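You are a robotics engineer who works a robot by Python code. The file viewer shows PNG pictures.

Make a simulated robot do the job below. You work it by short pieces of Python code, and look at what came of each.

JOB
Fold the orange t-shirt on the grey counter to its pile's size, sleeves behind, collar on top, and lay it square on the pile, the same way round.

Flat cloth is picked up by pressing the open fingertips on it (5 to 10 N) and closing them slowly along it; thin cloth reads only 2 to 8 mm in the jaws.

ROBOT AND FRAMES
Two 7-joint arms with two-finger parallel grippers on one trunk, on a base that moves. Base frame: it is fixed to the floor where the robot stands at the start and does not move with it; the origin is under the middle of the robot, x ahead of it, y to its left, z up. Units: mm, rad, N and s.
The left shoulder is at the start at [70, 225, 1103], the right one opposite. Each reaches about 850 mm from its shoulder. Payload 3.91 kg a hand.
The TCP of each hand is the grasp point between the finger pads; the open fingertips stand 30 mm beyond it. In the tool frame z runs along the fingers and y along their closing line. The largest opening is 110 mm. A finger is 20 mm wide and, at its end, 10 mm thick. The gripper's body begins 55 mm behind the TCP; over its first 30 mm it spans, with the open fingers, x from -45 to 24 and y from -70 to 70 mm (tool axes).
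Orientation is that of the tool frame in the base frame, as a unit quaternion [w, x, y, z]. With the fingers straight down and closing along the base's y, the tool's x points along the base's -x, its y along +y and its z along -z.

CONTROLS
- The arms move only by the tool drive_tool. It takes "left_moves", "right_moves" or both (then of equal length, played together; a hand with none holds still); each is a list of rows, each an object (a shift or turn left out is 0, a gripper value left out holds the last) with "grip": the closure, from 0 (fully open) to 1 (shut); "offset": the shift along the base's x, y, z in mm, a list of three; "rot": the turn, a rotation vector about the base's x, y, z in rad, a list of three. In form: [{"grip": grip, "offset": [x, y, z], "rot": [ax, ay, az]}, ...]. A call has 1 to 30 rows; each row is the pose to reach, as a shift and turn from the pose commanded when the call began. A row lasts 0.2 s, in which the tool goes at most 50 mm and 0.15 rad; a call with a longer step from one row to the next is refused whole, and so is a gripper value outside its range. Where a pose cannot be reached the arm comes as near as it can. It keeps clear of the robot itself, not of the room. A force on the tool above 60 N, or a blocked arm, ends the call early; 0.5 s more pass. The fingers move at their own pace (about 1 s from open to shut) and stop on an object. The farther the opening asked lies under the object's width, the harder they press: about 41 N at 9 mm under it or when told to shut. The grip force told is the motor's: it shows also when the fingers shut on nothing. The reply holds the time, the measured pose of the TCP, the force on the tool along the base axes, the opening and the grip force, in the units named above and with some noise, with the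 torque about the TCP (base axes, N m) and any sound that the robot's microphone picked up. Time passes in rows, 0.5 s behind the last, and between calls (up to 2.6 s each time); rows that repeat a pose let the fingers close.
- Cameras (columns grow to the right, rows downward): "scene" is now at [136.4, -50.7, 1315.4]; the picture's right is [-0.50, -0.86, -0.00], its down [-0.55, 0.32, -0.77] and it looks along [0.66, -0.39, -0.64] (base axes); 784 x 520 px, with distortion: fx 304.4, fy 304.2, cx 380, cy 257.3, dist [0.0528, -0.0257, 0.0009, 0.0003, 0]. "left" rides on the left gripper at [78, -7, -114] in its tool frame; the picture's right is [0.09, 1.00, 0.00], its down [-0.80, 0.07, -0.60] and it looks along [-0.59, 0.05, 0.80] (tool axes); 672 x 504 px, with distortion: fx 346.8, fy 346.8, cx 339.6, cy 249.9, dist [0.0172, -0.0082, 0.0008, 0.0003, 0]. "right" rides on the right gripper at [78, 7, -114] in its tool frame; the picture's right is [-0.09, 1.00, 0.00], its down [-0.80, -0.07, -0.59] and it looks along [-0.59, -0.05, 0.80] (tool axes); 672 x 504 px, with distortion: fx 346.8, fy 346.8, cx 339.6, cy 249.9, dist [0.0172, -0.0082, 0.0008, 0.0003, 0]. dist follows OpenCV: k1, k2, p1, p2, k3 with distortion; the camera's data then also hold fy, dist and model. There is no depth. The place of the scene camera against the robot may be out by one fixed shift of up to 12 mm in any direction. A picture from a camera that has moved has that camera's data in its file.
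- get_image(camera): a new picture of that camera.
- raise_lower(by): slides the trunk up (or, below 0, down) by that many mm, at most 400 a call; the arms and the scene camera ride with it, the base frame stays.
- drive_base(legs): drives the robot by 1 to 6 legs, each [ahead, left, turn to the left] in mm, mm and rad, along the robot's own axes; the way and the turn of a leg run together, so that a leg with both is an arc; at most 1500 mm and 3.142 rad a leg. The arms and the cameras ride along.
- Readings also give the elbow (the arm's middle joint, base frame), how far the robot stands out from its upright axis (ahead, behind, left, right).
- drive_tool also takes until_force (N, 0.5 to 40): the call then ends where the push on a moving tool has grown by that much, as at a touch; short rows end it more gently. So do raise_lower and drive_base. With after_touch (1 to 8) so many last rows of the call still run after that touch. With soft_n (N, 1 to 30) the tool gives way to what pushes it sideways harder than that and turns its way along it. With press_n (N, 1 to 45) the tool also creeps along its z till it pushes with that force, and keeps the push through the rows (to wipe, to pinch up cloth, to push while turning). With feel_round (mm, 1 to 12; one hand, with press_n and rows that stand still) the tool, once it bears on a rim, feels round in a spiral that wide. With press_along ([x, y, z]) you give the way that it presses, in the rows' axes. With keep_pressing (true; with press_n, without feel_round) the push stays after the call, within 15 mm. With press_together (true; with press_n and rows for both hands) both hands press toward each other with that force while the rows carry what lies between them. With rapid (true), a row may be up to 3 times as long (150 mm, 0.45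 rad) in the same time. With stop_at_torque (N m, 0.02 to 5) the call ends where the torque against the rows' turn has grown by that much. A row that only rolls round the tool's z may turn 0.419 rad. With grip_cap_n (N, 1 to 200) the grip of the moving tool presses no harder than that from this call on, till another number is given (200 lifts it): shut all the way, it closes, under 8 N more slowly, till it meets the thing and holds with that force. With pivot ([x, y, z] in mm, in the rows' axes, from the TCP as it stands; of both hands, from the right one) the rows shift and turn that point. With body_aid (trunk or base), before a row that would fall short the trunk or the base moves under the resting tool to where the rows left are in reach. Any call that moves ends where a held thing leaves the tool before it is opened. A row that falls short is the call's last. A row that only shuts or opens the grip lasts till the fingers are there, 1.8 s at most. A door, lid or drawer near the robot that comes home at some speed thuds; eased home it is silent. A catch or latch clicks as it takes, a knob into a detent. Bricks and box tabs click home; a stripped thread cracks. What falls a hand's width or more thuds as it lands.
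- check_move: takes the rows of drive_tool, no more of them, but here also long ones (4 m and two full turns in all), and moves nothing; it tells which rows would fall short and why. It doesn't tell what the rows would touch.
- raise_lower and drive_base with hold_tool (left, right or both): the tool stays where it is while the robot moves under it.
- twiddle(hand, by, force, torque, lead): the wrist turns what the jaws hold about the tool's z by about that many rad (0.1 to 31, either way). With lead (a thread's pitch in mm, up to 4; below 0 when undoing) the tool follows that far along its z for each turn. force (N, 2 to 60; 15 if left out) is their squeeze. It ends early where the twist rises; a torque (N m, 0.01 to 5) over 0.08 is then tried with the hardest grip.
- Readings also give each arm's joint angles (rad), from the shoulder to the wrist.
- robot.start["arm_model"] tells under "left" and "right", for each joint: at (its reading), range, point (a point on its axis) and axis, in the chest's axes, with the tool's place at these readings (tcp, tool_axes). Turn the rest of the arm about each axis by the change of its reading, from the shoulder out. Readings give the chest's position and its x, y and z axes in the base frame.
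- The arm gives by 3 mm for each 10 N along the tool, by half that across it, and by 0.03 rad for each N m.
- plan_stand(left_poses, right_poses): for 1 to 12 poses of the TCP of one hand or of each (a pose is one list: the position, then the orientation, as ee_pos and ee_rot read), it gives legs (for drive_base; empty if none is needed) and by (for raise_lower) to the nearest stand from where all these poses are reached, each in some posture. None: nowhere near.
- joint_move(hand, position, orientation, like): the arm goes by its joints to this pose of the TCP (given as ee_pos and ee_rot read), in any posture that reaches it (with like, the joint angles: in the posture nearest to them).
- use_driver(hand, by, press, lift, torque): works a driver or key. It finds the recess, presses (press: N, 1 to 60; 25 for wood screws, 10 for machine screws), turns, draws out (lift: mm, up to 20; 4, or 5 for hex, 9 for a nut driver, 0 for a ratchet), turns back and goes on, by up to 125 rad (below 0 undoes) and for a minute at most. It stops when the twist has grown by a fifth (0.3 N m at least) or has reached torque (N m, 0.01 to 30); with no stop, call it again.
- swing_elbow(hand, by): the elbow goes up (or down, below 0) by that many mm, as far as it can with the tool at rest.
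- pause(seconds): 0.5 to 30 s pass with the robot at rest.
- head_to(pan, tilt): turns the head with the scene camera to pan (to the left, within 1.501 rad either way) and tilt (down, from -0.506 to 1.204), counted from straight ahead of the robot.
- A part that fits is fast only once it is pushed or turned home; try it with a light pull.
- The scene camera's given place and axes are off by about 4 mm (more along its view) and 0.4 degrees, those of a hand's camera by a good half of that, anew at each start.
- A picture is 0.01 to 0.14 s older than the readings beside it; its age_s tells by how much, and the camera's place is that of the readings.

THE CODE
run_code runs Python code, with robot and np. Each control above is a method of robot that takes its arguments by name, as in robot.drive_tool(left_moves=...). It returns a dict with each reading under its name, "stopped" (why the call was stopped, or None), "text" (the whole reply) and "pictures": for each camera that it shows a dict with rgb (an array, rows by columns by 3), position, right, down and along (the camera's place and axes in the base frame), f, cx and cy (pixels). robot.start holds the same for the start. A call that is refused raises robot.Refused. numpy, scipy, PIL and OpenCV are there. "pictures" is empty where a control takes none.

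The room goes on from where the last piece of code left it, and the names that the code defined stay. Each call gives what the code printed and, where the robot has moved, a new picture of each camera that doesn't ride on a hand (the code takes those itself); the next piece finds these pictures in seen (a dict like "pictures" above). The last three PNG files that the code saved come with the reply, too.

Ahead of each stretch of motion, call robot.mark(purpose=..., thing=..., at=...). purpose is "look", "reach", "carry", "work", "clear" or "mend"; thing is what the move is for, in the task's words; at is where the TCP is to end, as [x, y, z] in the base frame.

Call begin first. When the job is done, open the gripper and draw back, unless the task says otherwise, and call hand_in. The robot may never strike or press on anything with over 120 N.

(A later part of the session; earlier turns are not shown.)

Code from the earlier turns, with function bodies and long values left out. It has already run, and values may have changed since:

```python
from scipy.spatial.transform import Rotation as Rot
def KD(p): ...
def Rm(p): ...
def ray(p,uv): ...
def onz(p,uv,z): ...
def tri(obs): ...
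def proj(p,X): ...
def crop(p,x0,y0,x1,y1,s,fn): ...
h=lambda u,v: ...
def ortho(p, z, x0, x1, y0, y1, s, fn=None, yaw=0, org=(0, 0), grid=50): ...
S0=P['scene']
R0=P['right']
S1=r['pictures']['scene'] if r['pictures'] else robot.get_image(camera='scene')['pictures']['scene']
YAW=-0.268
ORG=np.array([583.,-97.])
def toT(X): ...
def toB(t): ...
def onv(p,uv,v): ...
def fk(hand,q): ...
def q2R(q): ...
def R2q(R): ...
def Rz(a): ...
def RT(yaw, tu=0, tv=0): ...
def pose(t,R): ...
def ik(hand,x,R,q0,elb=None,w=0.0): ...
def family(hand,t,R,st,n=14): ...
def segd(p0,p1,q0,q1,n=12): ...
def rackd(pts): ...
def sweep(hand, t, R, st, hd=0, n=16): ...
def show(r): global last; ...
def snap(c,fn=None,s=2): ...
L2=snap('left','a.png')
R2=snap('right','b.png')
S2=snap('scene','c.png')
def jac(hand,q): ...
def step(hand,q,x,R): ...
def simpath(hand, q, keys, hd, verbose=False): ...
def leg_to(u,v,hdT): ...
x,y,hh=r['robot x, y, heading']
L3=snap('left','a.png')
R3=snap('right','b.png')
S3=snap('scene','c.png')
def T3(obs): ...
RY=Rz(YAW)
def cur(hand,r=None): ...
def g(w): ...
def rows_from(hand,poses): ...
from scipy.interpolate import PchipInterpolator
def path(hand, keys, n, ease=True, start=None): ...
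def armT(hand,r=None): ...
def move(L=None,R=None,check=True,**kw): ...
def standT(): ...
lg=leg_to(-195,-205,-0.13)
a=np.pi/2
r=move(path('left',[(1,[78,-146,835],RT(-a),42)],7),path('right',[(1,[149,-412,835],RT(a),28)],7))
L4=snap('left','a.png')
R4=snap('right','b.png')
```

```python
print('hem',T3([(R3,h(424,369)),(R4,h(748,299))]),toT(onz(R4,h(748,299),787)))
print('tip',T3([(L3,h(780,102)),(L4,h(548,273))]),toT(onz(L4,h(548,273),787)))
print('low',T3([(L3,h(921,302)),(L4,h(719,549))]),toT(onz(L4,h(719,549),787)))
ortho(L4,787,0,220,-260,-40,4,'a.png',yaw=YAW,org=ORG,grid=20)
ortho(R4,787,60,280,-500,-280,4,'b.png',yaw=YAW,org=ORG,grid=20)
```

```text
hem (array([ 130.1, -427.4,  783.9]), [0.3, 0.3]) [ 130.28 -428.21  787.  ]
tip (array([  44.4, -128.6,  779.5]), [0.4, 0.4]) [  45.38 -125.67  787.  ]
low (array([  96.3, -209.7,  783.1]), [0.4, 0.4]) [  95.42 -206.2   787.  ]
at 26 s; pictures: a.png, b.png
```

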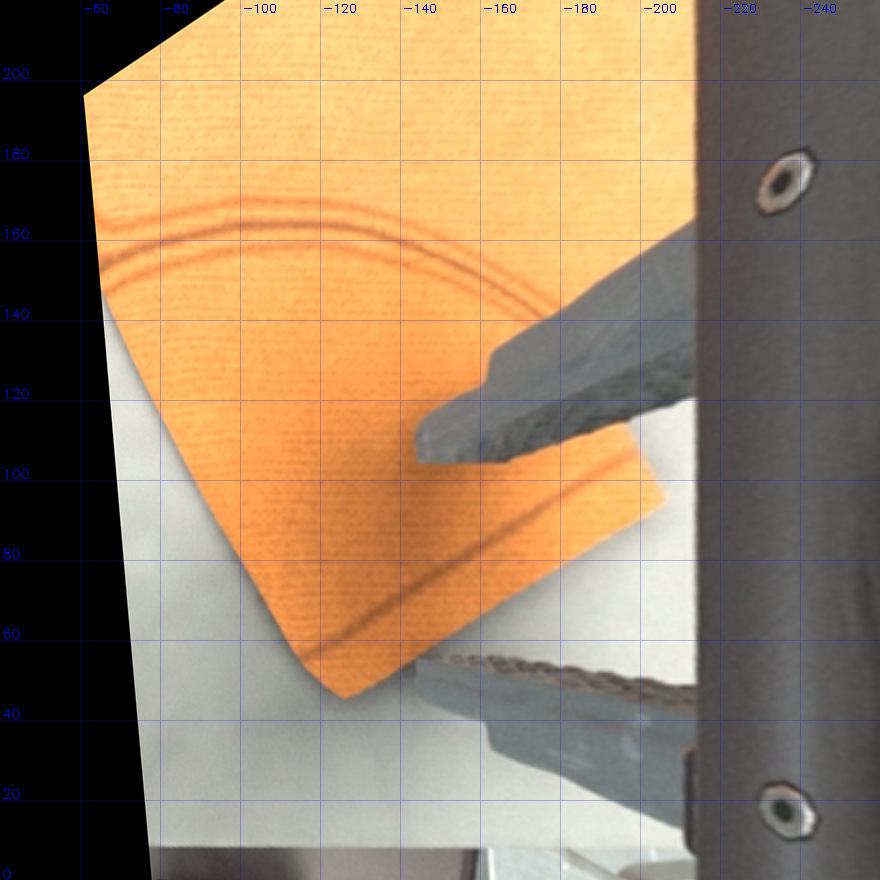

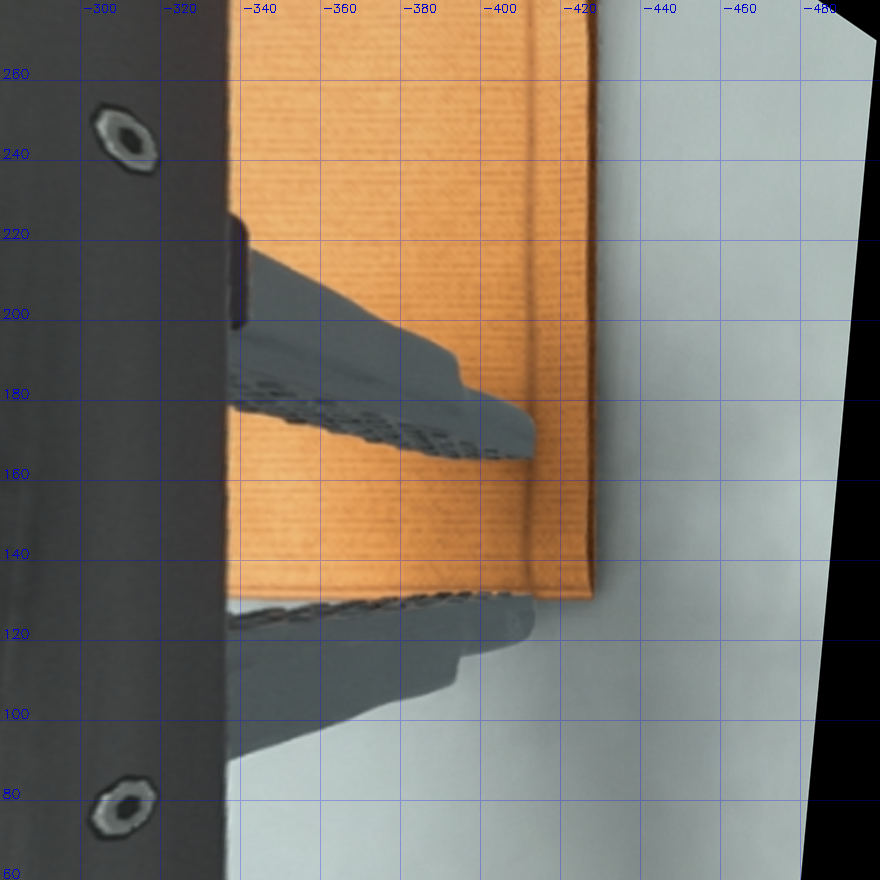

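```python
a=np.pi/2
robot.mark(purpose='reach',thing='near sleeve and hem corner of the orange t-shirt',at=toB([80,-139,813]).tolist())
r=move(path('left',[(1,[80,-139,820],RT(-a),42)],2),path('right',[(1,[149,-412,820],RT(a),28)],2))
robot.mark(purpose='work',thing='pinch the orange t-shirt',at=toB([100,-139,813]).tolist())
still=[{'offset':[0,0,0]}]*3
r=robot.drive_tool(left_moves=still,right_moves=still,press_n=7);show(r)
```

```text
t 27.3 stopped None base [339.6, -240.5, -0.394] chest [340.7, -242.4, 1340.2]
left T [  80.6 -138.6  819.7] elbT [-195.   91. 1067.] F [0.8, -0.8, 0.2] w 42.1 gf 0.0 q [-0.43  0.26 -0.49  1.96 -0.08 -1.46 -0.82]
right T [ 149.9 -411.6  819.9] elbT [-209. -442. 1044.] F [0.6, 1.7, -0.5] w 28.1 gf 0.2 q [-0.23  0.05 -0.22  1.77  0.02 -1.53 -1.5 ]
  | left joints allow a turn about the tool's z of: [3.491, -5.236]
  | right joints allow a turn about the tool's z of: [5.76, -2.793]
  | stands out: [430.0, 260.0, 360.0, 290.0]
rack clearance (centre line) 142
t 28.2 stopped None base [339.6, -240.5, -0.394] chest [340.2, -242.1, 1340.3]
left T [  79.7 -138.5  813.3] elbT [-194.   91. 1067.] F [1.4, 0.3, 1.8] w 42.1 gf 0.1 q [-0.43  0.26 -0.5   1.95 -0.07 -1.44 -0.81]
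right T [ 150.1 -411.7  812.7] elbT [-208. -442. 1044.] F [-0.7, 0.4, 3.3] w 28.1 gf 0.0 q [-0.23  0.05 -0.21  1.75  0.01 -1.51 -1.5 ]
  | left joints allow a turn about the tool's z of: [4.712, -3.316]
  | right joints allow a turn about the tool's z of: [2.793, -3.491]
  | stands out: [430.0, 260.0, 360.0, 290.0]
at 28 s; pictures: scene
```

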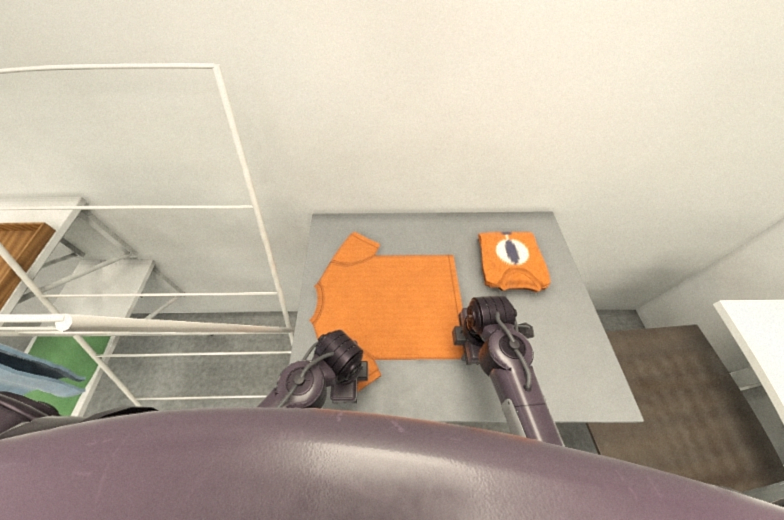

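```python
def pinch_rows(ws,dirT,wend=4):
    d=RY@np.array(dirT,float);w0=ws[0]
    return [{'grip':g(w),'offset':[float(x) for x in d*(w0-max(w,wend))/2]} for w in ws]
Lr=pinch_rows([42,42,42,37,32,27,22,17,12,0,0,0],[1,0,0])
Rr=pinch_rows([28,28,28,28,28,24,20,16,12,0,0,0],[1,0,0])
r=robot.drive_tool(left_moves=Lr,right_moves=Rr,press_n=7);show(r)
L5=snap('left','a.png');R5=snap('right','b.png')
```

```text
t 31.1 stopped None base [339.6, -240.5, -0.394] chest [339.1, -241.8, 1340.2]
left T [  99.3 -139.1  812.4] elbT [-186.   74. 1060.] F [-1.1, 0.7, 9.1] w 4.9 gf 6.8 q [-0.39  0.21 -0.45  1.9  -0.1  -1.46 -0.85]
right T [ 161.8 -411.3  812.6] elbT [-196. -439. 1042.] F [-1.8, 1.7, 6.3] w 4.3 gf 7.7 q [-0.19  0.04 -0.21  1.71  0.01 -1.52 -1.5 ]
  | left joints allow a turn about the tool's z of: [4.712, -3.142]
  | right joints allow a turn about the tool's z of: [2.618, -3.491]
  | stands out: [440.0, 260.0, 340.0, 290.0]
at 32 s; pictures: scene, a.png, b.png
```

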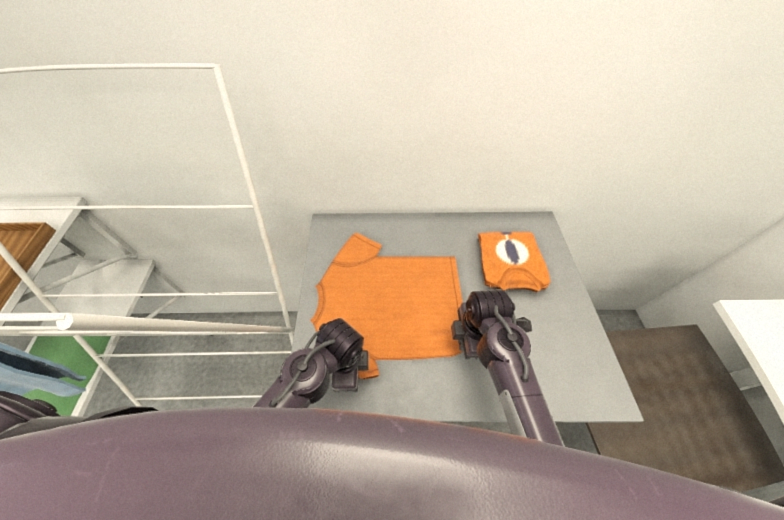

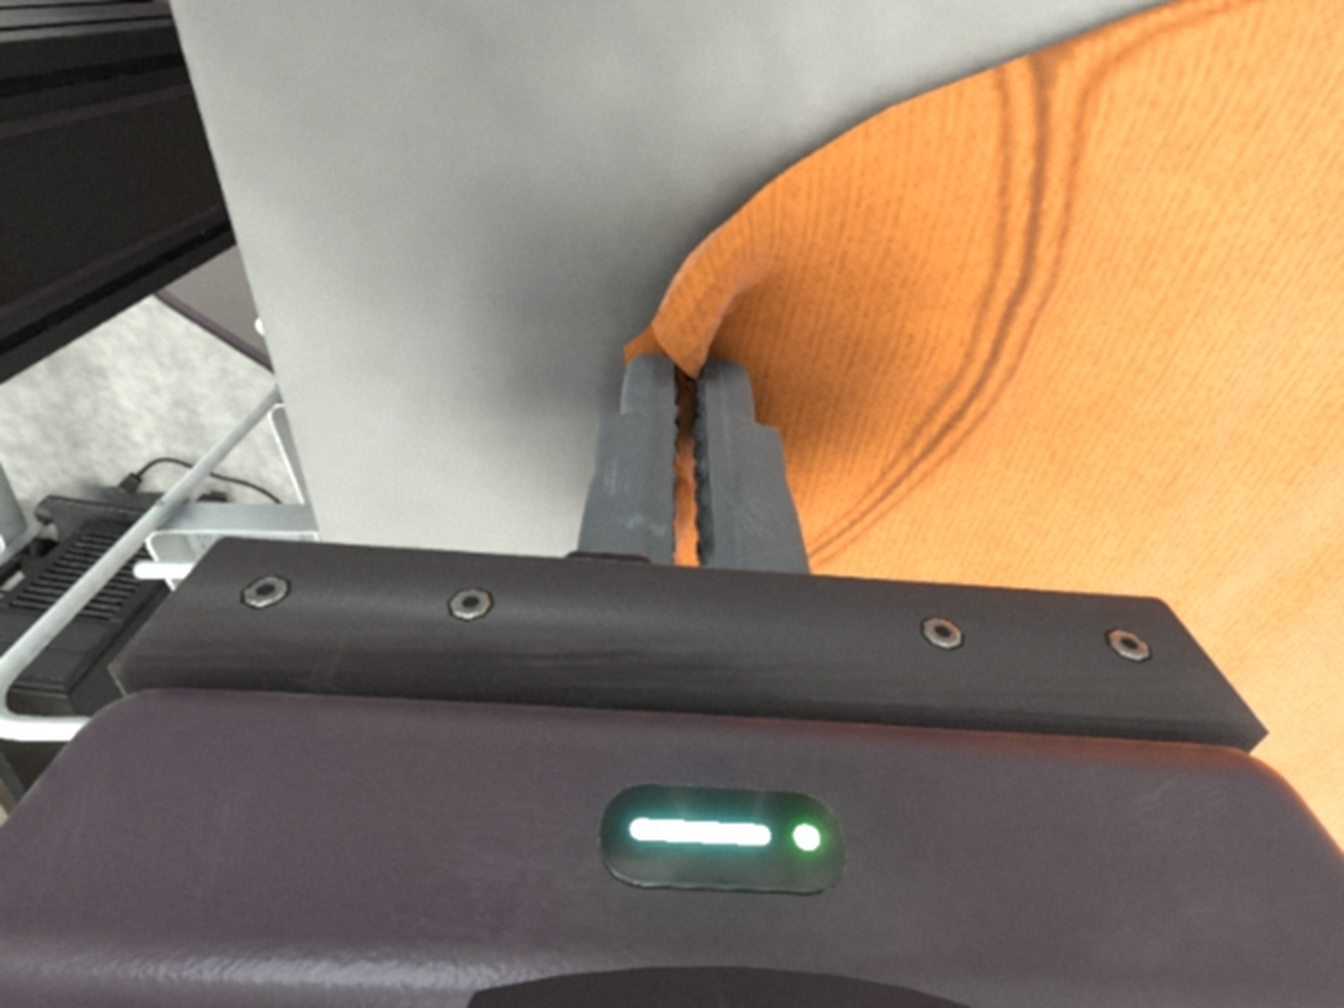

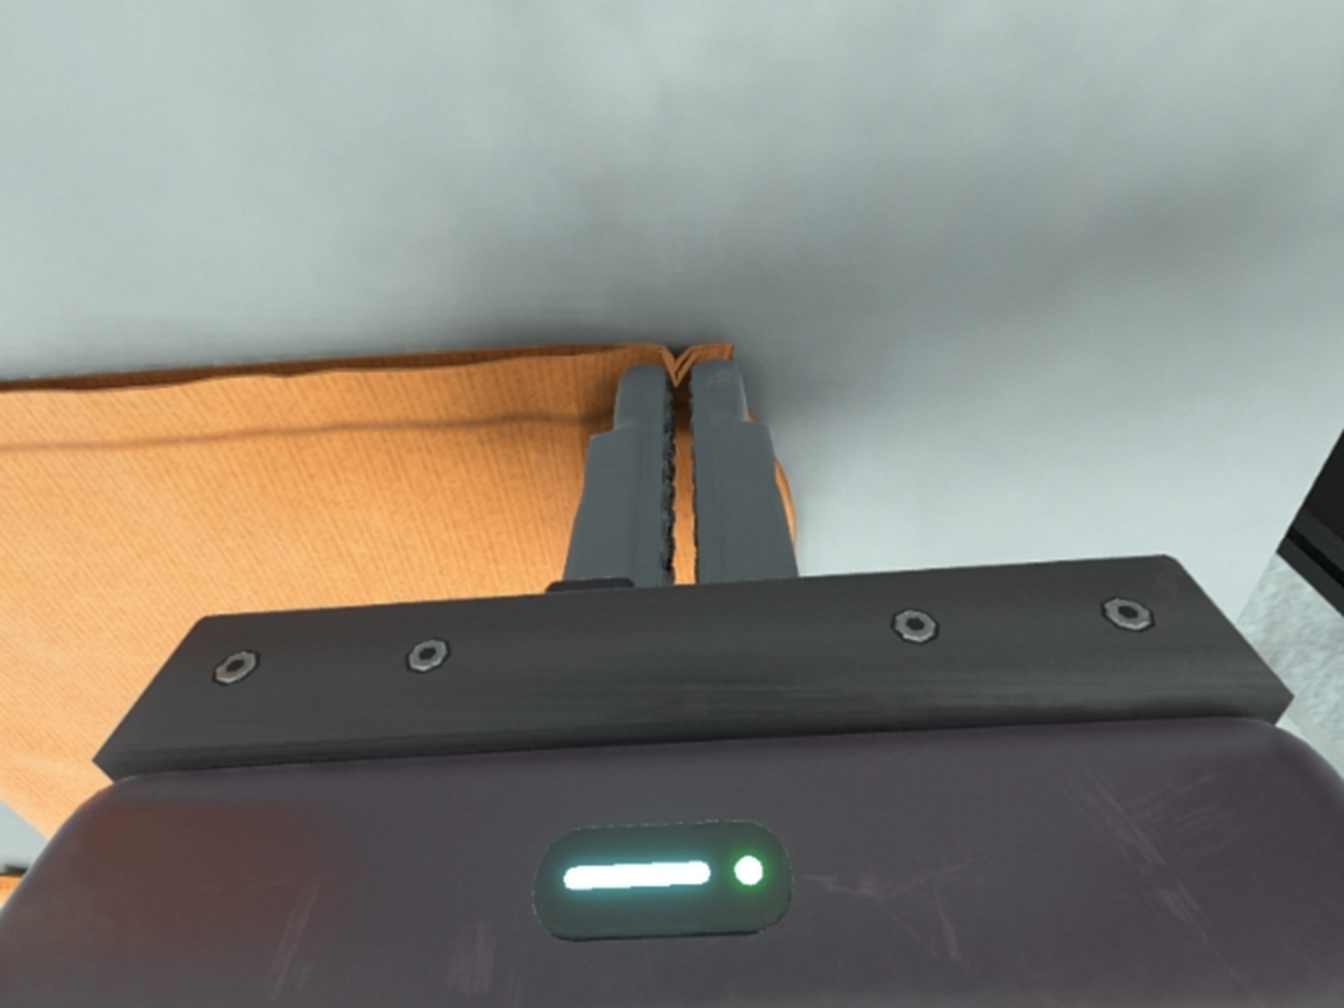

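```python
def tcp(tip,R): return np.array(tip,float)-30*R[:,2]
def tipof(hand):
    t,R=cur(hand);return t+30*R[:,2]
def arc(hand,tip1,H,Rf,n):
    p0=tipof(hand);p1=np.array(tip1,float);out=[]
    s=np.arange(1,n+1)/n;s=0.5*s+0.5*(1-np.cos(np.pi*s))/2
    for a_ in s:
        f=(1-np.cos(np.pi*a_))/2
        p=p0+(p1-p0)*f;p[2]+=H*np.sin(np.pi*a_)
        R=Rf(a_);out.append((tcp(p,R),R,None))
    return out
def simposes(hand,poses,q=None,st=None):
    st0,hd=standT();st=st0 if st is None else st;Rh=Rz(hd);q=np.array(last[hand+'_joint angles']) if q is None else q;res=[]
    for t,R,w in poses:
        q,e,pts=step(hand,q,Rh.T@(np.array(t)-st),Rh.T@R);PT=pts@Rh.T+st
        res.append((round(rackd(PT)),round(e,1)))
    return res,q,PT
a=np.pi/2
Lp=arc('left',[296,-139,793],82,lambda s:RT(-a,0,.32*s*s),16)
Rp=arc('right',[234,-411,792],30,lambda s:RT(a,0,.45*s*s),16)
res,q,PT=simposes('left',Lp);print(res,q,PT[3])
assert min(x[0] for x in res)>95
robot.mark(purpose='work',thing='fold the near side of the orange t-shirt',at=toB(Lp[-1][0]).tolist())
r=move(Lp,Rp)
L6=snap('left','a.png');R6=snap('right','b.png');S6=snap('scene')
ortho(S6,785,-50,620,-800,50,1.8,'c.png',yaw=YAW,org=ORG)
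```

```text
[(144, np.float64(0.2)), (144, np.float64(0.0)), (144, np.float64(0.0)), (143, np.float64(0.0)), (143, np.float64(0.0)), (137, np.float64(0.0)), (133, np.float64(0.0)), (128, np.float64(0.0)), (124, np.float64(0.0)), (121, np.float64(0.0)), (117, np.float64(0.0)), (114, np.float64(0.0)), (112, np.float64(0.0)), (109, np.float64(0.0)), (107, np.float64(0.0)), (106, np.float64(0.0))] [ 0.4  -0.13 -0.06  1.01 -0.12 -1.73 -1.2 ] [  25.97  -42.36 1074.06]
t 35.5 stopped None base [339.6, -240.5, -0.394] chest [344.0, -243.8, 1340.2]
left T [ 305.8 -139.3  818.1] elbT [  21.  -44. 1070.] F [1.2, 0.1, 1.8] w 4.6 gf 5.7 q [ 0.37 -0.12 -0.05  1.05 -0.15 -1.74 -1.18]
right T [ 247.4 -411.3  816. ] elbT [ -26. -426. 1070.] F [-1.6, 1.2, 3.4] w 3.8 gf 5.5 q [ 0.38 -0.08 -0.14  1.01 -0.02 -1.84 -1.52]
  | left joints allow a turn about the tool's z of: [3.142, -0.873]
  | right joints allow a turn about the tool's z of: [1.047, -2.793]
  | stands out: [600.0, 260.0, 290.0, 280.0]
rack clearance (centre line) 107
at 35 s; pictures: scene, a.png, b.png, c.png
```

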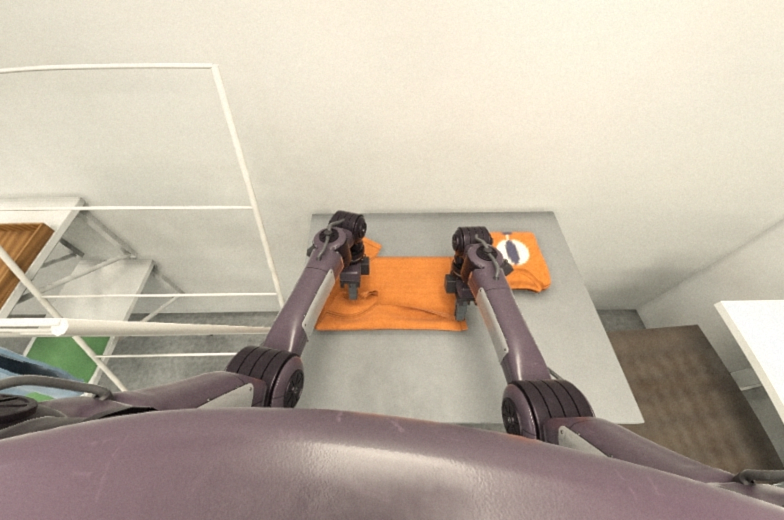

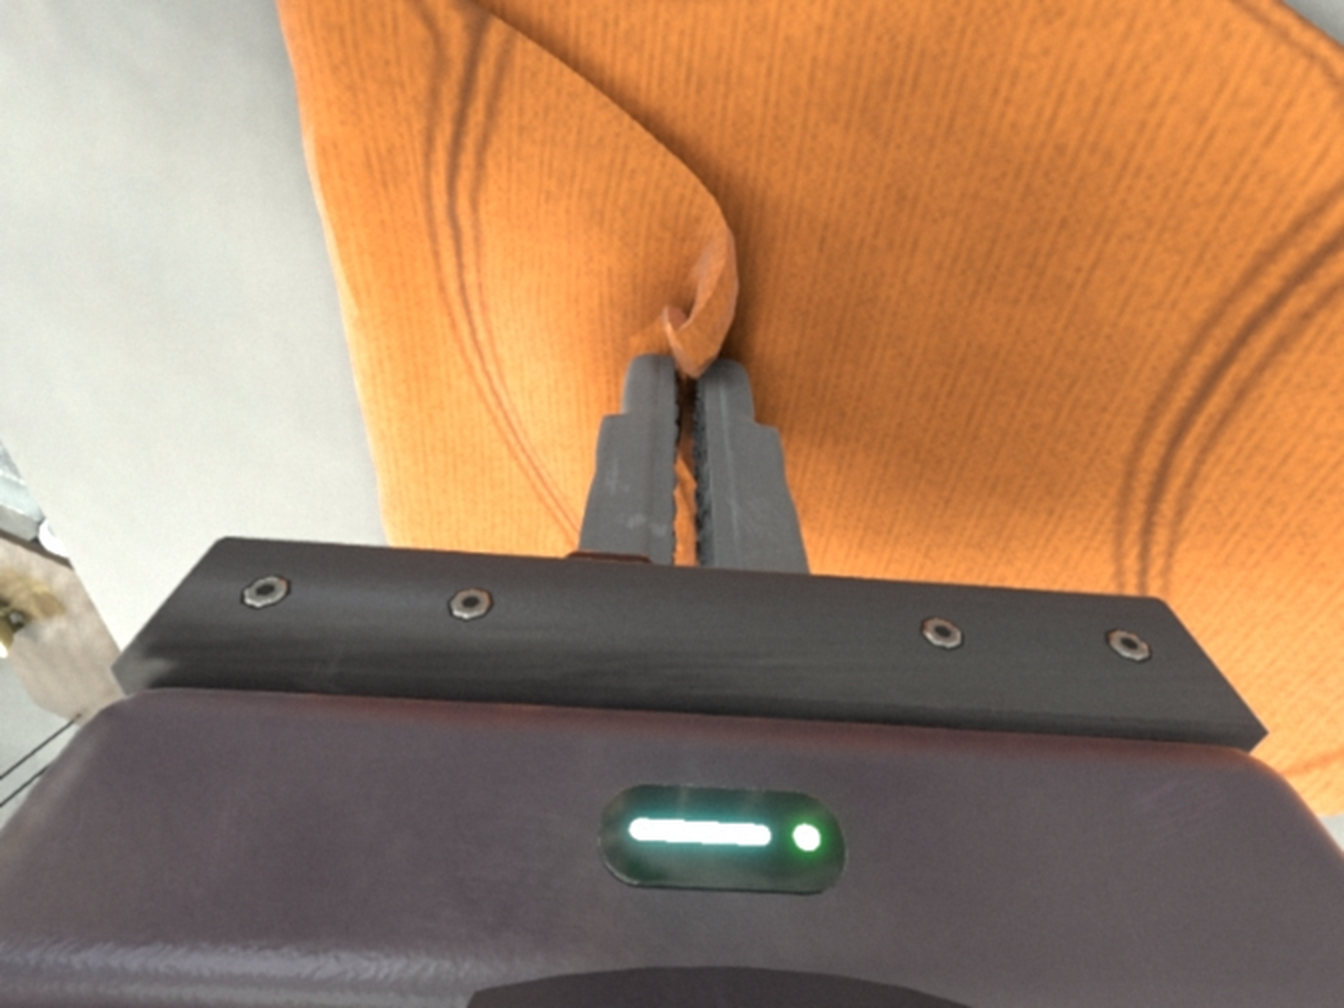

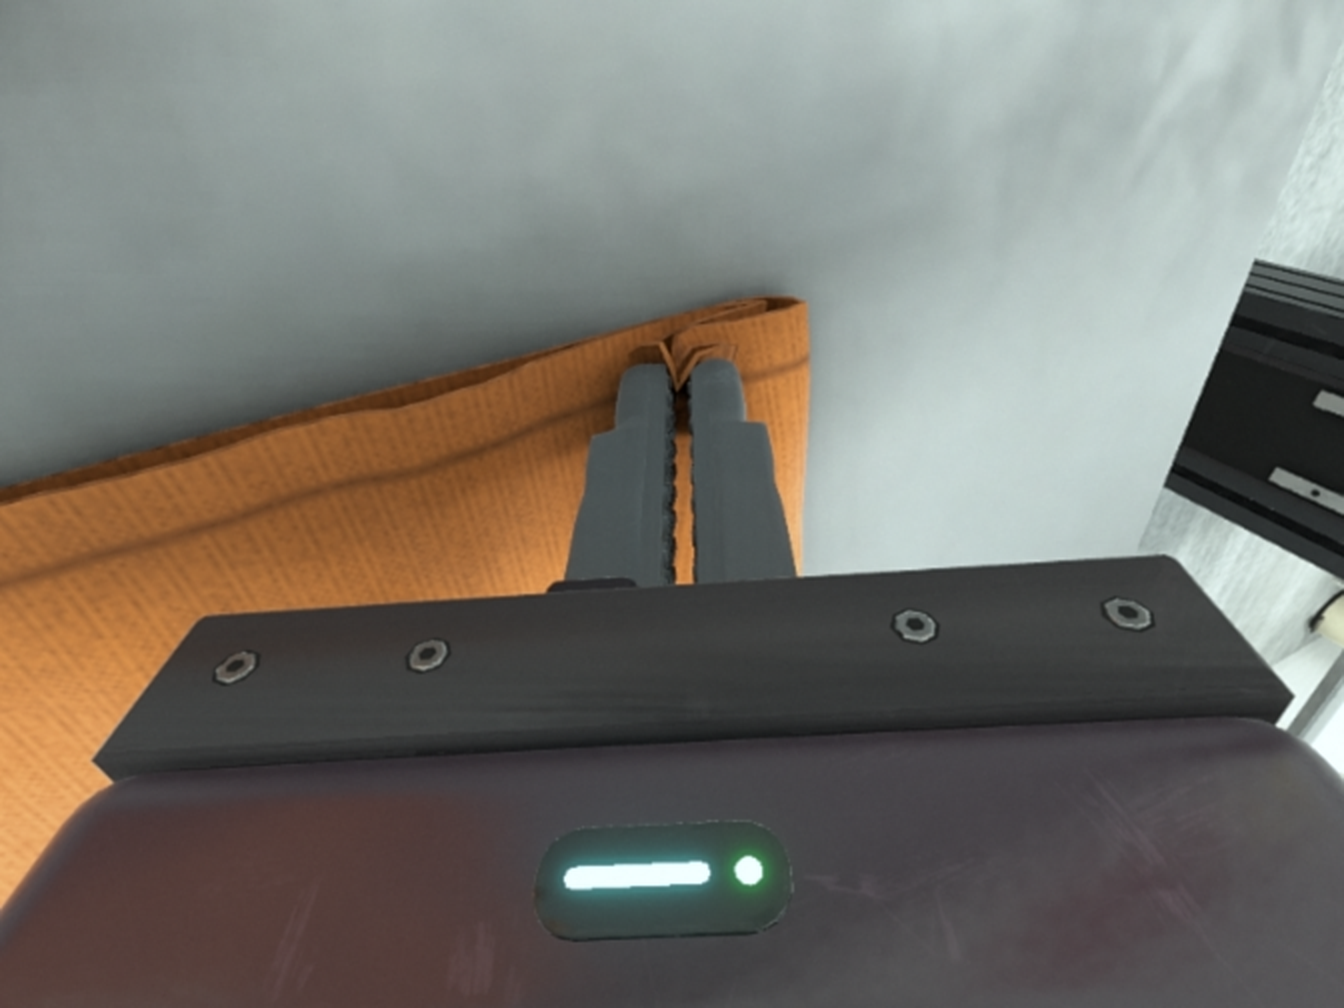

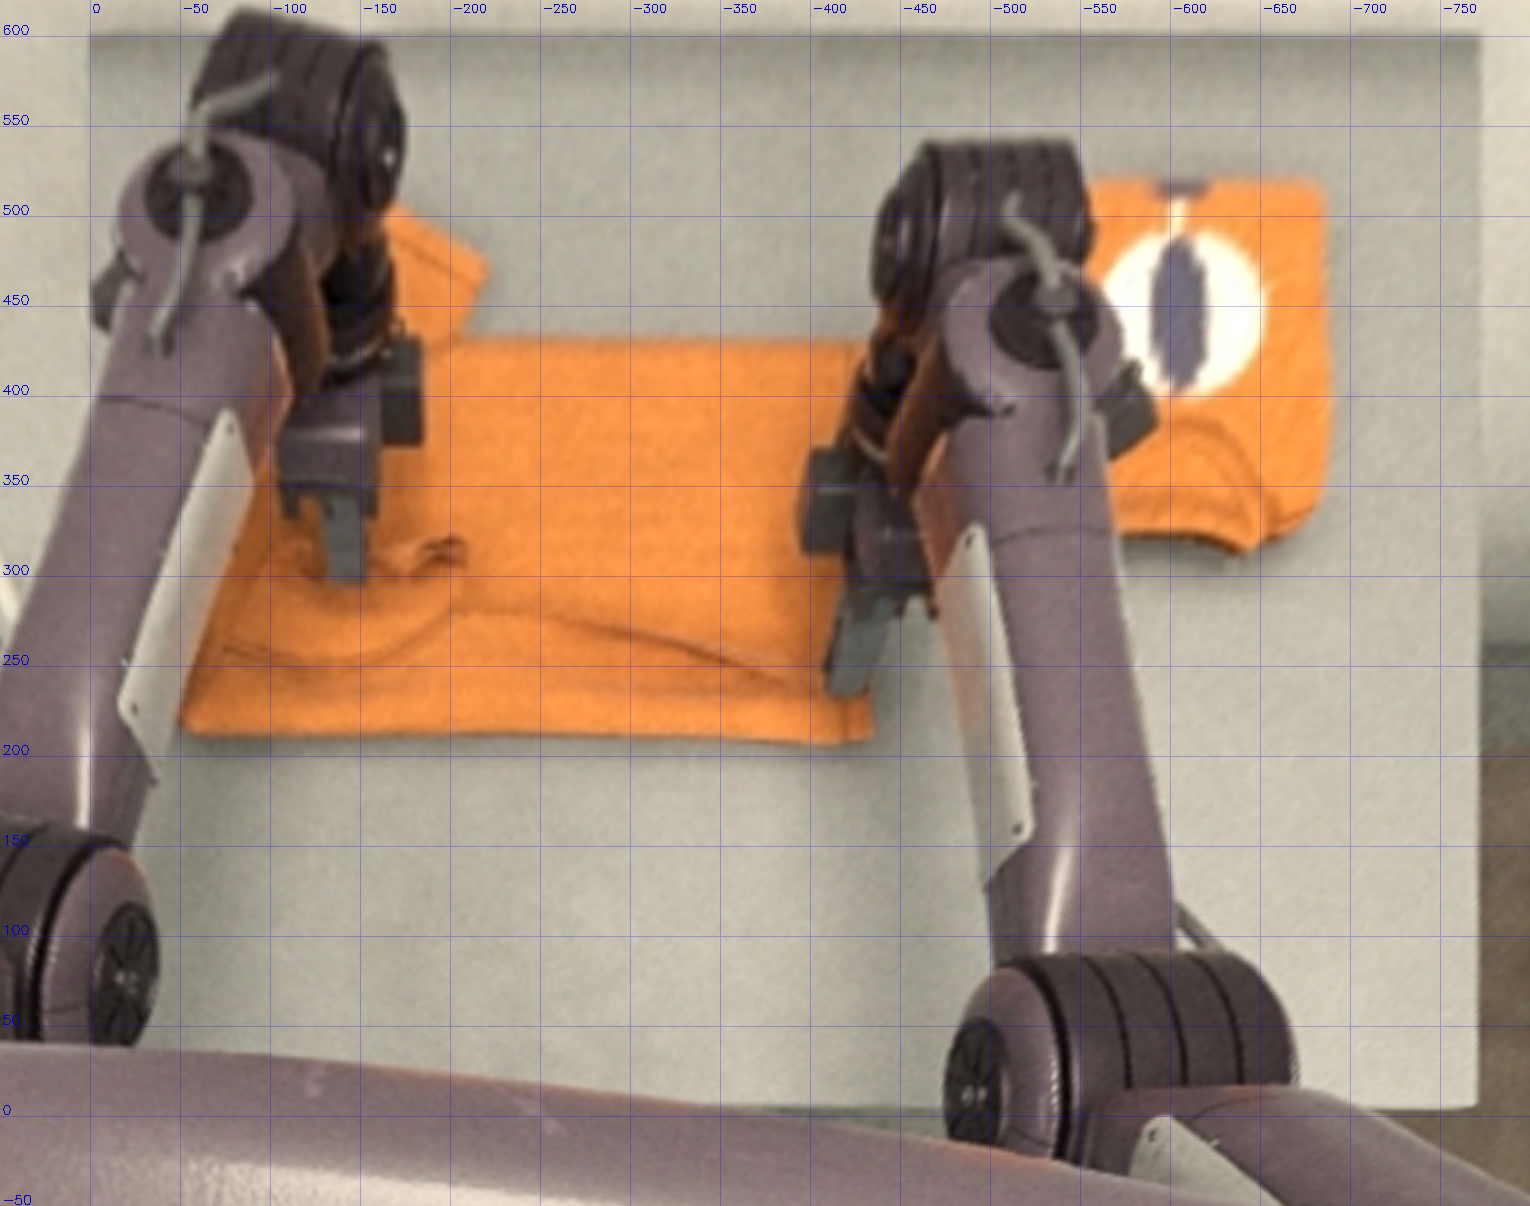

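```python
for uv in [(278,0),(320,200),(355,370),(386,540)]: print('L',toT(onz(L6,h(*uv),785)))
for uv in [(806,302),(810,400),(803,560),(0,490),(400,378)]: print('R',toT(onz(R6,h(*uv),785)))
print(tipof('left'),tipof('right'))
crop(R6,280,120,440,240,8,'a.png');crop(L6,280,80,440,230,8,'b.png')
```

```text
L [200.84 -71.56 785.  ]
L [ 200.77 -110.83  785.  ]
L [ 200.42 -155.88  785.  ]
L [ 198.44 -218.66  785.  ]
R [ 196.72 -424.68  785.  ]
R [ 194.89 -397.14  785.  ]
R [ 196.19 -340.46  785.  ]
R [ 357.09 -431.72  785.  ]
R [ 291.25 -432.66  785.  ]
[ 296.33 -139.21  789.63] [ 234.4  -411.16  788.98]
at 35 s; pictures: a.png, b.png
```

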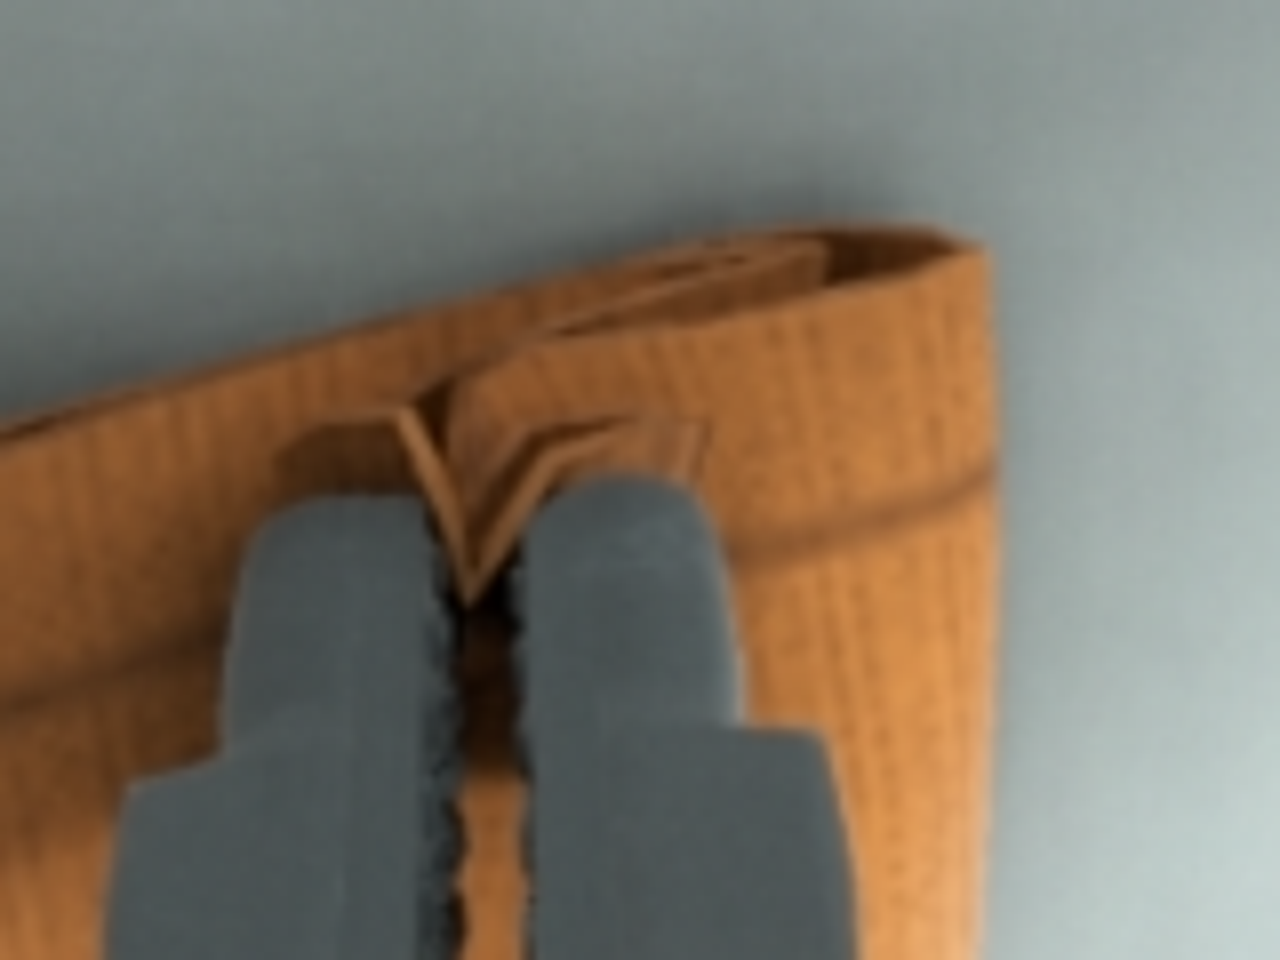

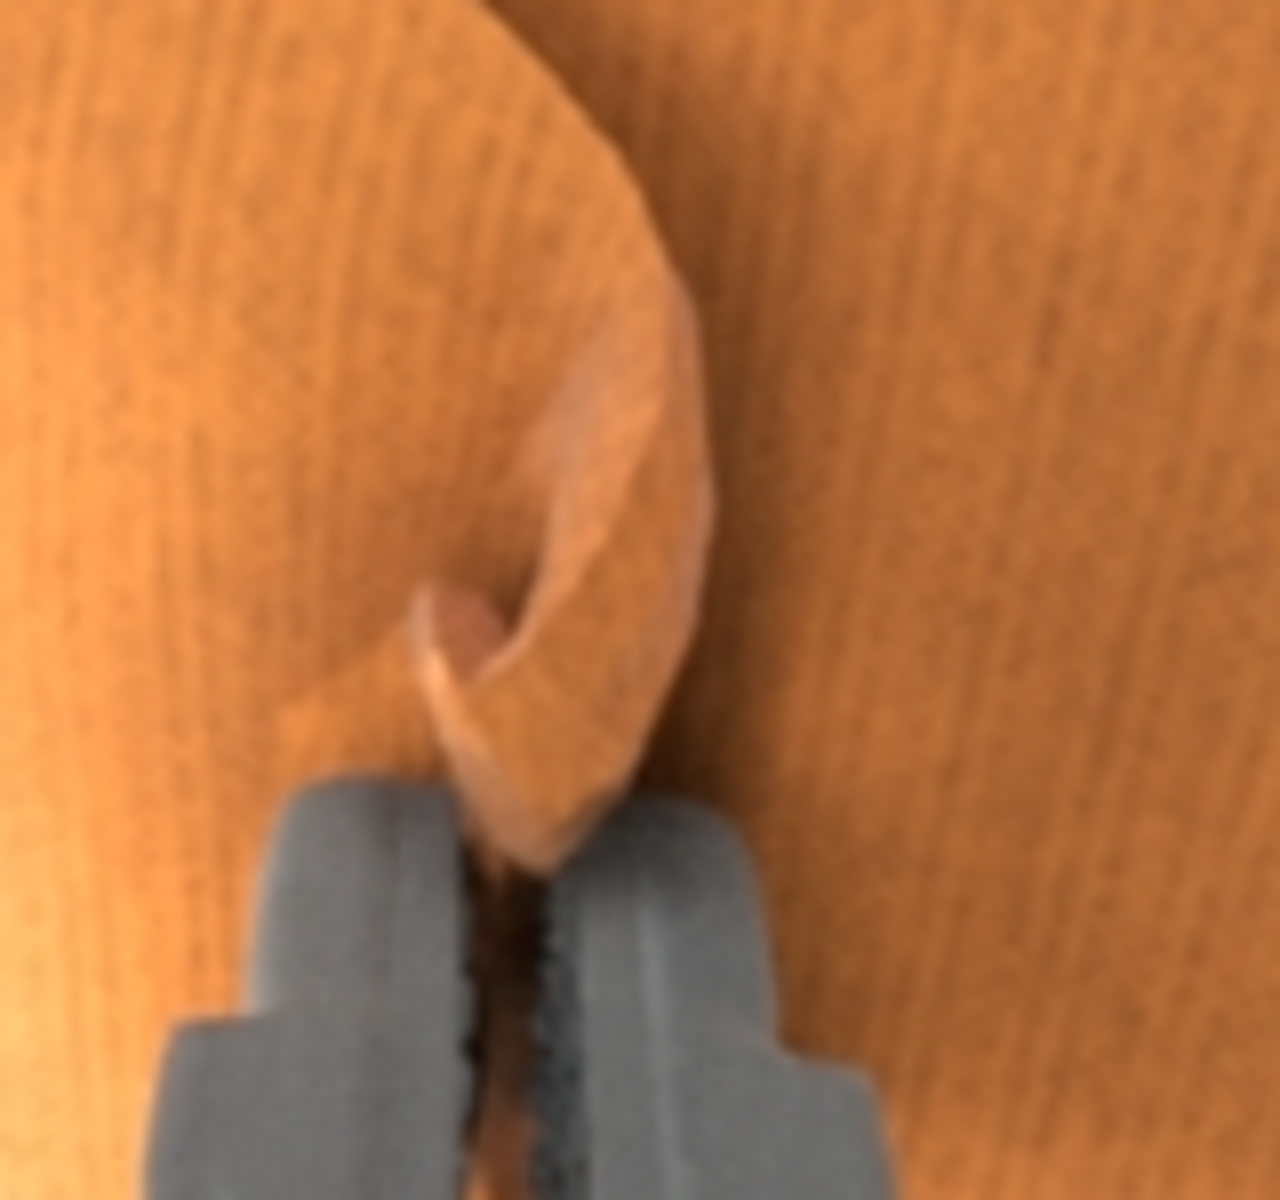

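```python
a=np.pi/2
def tp(lst): return [(tcp(p,R),R,w) for p,R,w in lst]
Lp=tp([([298,-139,791],RT(-a,0,.32),20),([303,-139,793],RT(-a,0,.32),20),([307,-139,794],RT(-a,0,.32),20),([318,-139,795],RT(-a,0,.30),20),([333,-139,796],RT(-a,0,.26),20),([348,-139,800],RT(-a,0,.2),20),([362,-140,812],RT(-a,0,.13),20),([375,-141,830],RT(-a,0,.06),42),([385,-142,843],RT(-a,0,0),42)])
Rp=tp([([236,-411,791],RT(a,0,.45),18),([240,-411,793],RT(a,0,.45),18),([244,-411,794],RT(a,0,.45),18),([253,-411,794],RT(a,0,.42),18),([266,-411,796],RT(a,0,.36),18),([282,-411,802],RT(a,0,.28),18),([305,-412,815],RT(a,0,.18),18),([332,-414,832],RT(a,0,.08),28),([352,-415,843],RT(a,0,0),28)])
res,q,PT=simposes('left',Lp);print(res,q,PT[3])
assert min(x[0] for x in res)>95
robot.mark(purpose='clear',thing='near side of the orange t-shirt',at=toB(Lp[-1][0]).tolist())
r=move(Lp,Rp)
L7=snap('left','a.png');R7=snap('right','b.png');S7=snap('scene')
ortho(S7,785,-50,620,-800,50,1.8,'c.png',yaw=YAW,org=ORG)
```

```text
[(106, np.float64(0.0)), (104, np.float64(0.1)), (103, np.float64(0.1)), (99, np.float64(0.2)), (95, np.float64(0.0)), (93, np.float64(0.0)), (92, np.float64(0.0)), (91, np.float64(0.0)), (89, np.float64(0.0))] [ 0.45 -0.07 -0.15  1.11 -0.13 -1.58 -1.15] [  43.48  -29.51 1080.71]
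Traceback (most recent call last):
  File "code21", line 7, in <module>
    assert min(x[0] for x in res)>95
           ^^^^^^^^^^^^^^^^^^^^^^^^^
AssertionError
at 35 s; pictures: none, as the robot has not moved
```

```python
def postures(hand,t,R,st,hd,angs,q=None):
    Rh=Rz(hd);x=Rh.T@(np.array(t,float)-st);Rl=Rh.T@R
    sg=1 if hand=='left' else -1
    sh=np.array([67,sg*225,0]);w=x-190*Rl[:,2];ax=(w-sh)/np.linalg.norm(w-sh)
    dn=np.array([0,0,-1.]);dn=dn-ax*(dn@ax);dn/=np.linalg.norm(dn);out=np.cross(ax,dn)*sg
    res=[];q=np.array(last[hand+'_joint angles']) if q is None else q
    for a_ in np.radians(angs):
        e=(sh+w)/2+200*(np.cos(a_)*dn+np.sin(a_)*out)
        q1,er,pts=ik(hand,x,Rl,q,e,.1);q1,er,pts=ik(hand,x,Rl,q1)
        PT=pts@Rh.T+st;res.append((round(np.degrees(a_)),PT[3].round(),q1,round(rackd(PT)),round(er,1)))
    return res
st0,hd=standT();a=np.pi/2
for zc in(1150,1200):
  for tu in (0,.25):
    st=np.array([st0[0],st0[1],zc]);print('zc',zc,'lean',tu)
    for x in postures('left',tcp([484,-142,783],RT(-a,tu)),RT(-a,tu),st,hd,[-60,-30,0]): print('  ',*x)
print(RT(-a,.25)[:,2])
for zc in(1340,1250):
    st=np.array([st0[0],st0[1],zc]);print('mid zc',zc)
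    for x in postures('left',tcp([380,-150,830],RT(-a,.15)),RT(-a,.15),st,hd,[-60,-30,-15,0]): print('  ',*x)
```

```text
zc 1150 lean 0
   -60 [ 156.  -85. 1031.] [ 1.08 -0.22 -0.08  0.45  0.96 -1.54 -2.18] 102 0.0
   -30 [138. -57. 984.] [ 0.91 -0.12 -0.15  0.76  0.38 -1.69 -1.63] 94 0.0
   0 [136. -49. 978.] [ 0.89 -0.1  -0.09  0.8   0.   -1.7  -1.31] 89 0.0
zc 1150 lean 0.25
   -60 [ 158.  -98. 1050.] [ 1.15 -0.24 -0.33  0.28  0.75 -1.54 -1.85] 107 0.0
   -30 [ 152.  -71. 1013.] [ 1.03 -0.15 -0.4   0.54  0.42 -1.67 -1.54] 97 0.0
   0 [ 151.  -59. 1005.] [ 1.   -0.11 -0.36  0.61  0.08 -1.7  -1.25] 89 0.0
zc 1200 lean 0
   -60 [ 149.  -79. 1063.] [ 1.01 -0.2  -0.02  0.44  0.7  -1.43 -1.95] 95 0.0
   -30 [ 137.  -60. 1034.] [ 0.91 -0.14 -0.1   0.62  0.31 -1.54 -1.59] 90 0.0
   0 [ 137.  -49. 1028.] [ 0.89 -0.1  -0.09  0.66  0.   -1.56 -1.31] 83 0.0
zc 1200 lean 0.25
   -60 [ 158.  -90. 1090.] [ 1.11 -0.22 -0.3   0.22  0.4  -1.44 -1.52] 96 0.0
   -30 [ 154.  -77. 1071.] [ 1.05 -0.17 -0.34  0.35  0.23 -1.51 -1.37] 92 0.0
   0 [ 154.  -69. 1067.] [ 1.04 -0.15 -0.35  0.39  0.06 -1.52 -1.22] 88 0.0
[ 0.    0.25 -0.97]
mid zc 1340
   -60 [  87. -121. 1149.] [ 0.75 -0.38  0.05  0.59  1.27 -1.09 -2.43] 103 0.0
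   -30 [  72.  -82. 1114.] [ 0.62 -0.23 -0.32  0.77  1.02 -1.43 -2.07] 99 0.0
   -15 [  61.  -52. 1097.] [ 0.55 -0.12 -0.41  0.92  0.66 -1.54 -1.7 ] 95 0.0
   0 [  56.  -33. 1089.] [ 0.51 -0.06 -0.39  1.    0.23 -1.58 -1.31] 88 0.0
mid zc 1250
   -60 [  99.  -66. 1041.] [ 0.72 -0.19  0.14  0.89 -1.44 -1.96  0.01] 102 0.0
   -30 [  81.  -55. 1021.] [ 0.62 -0.15  0.01  1.06 -1.1  -1.89 -0.28] 106 0.0
   -15 [  70.  -47. 1011.] [ 0.57 -0.13 -0.07  1.14 -0.84 -1.86 -0.49] 107 0.0
   0 [  62.  -38. 1004.] [ 0.53 -0.09 -0.17  1.21 -0.54 -1.84 -0.73] 102 0.0
at 35 s; pictures: none, as the robot has not moved
```

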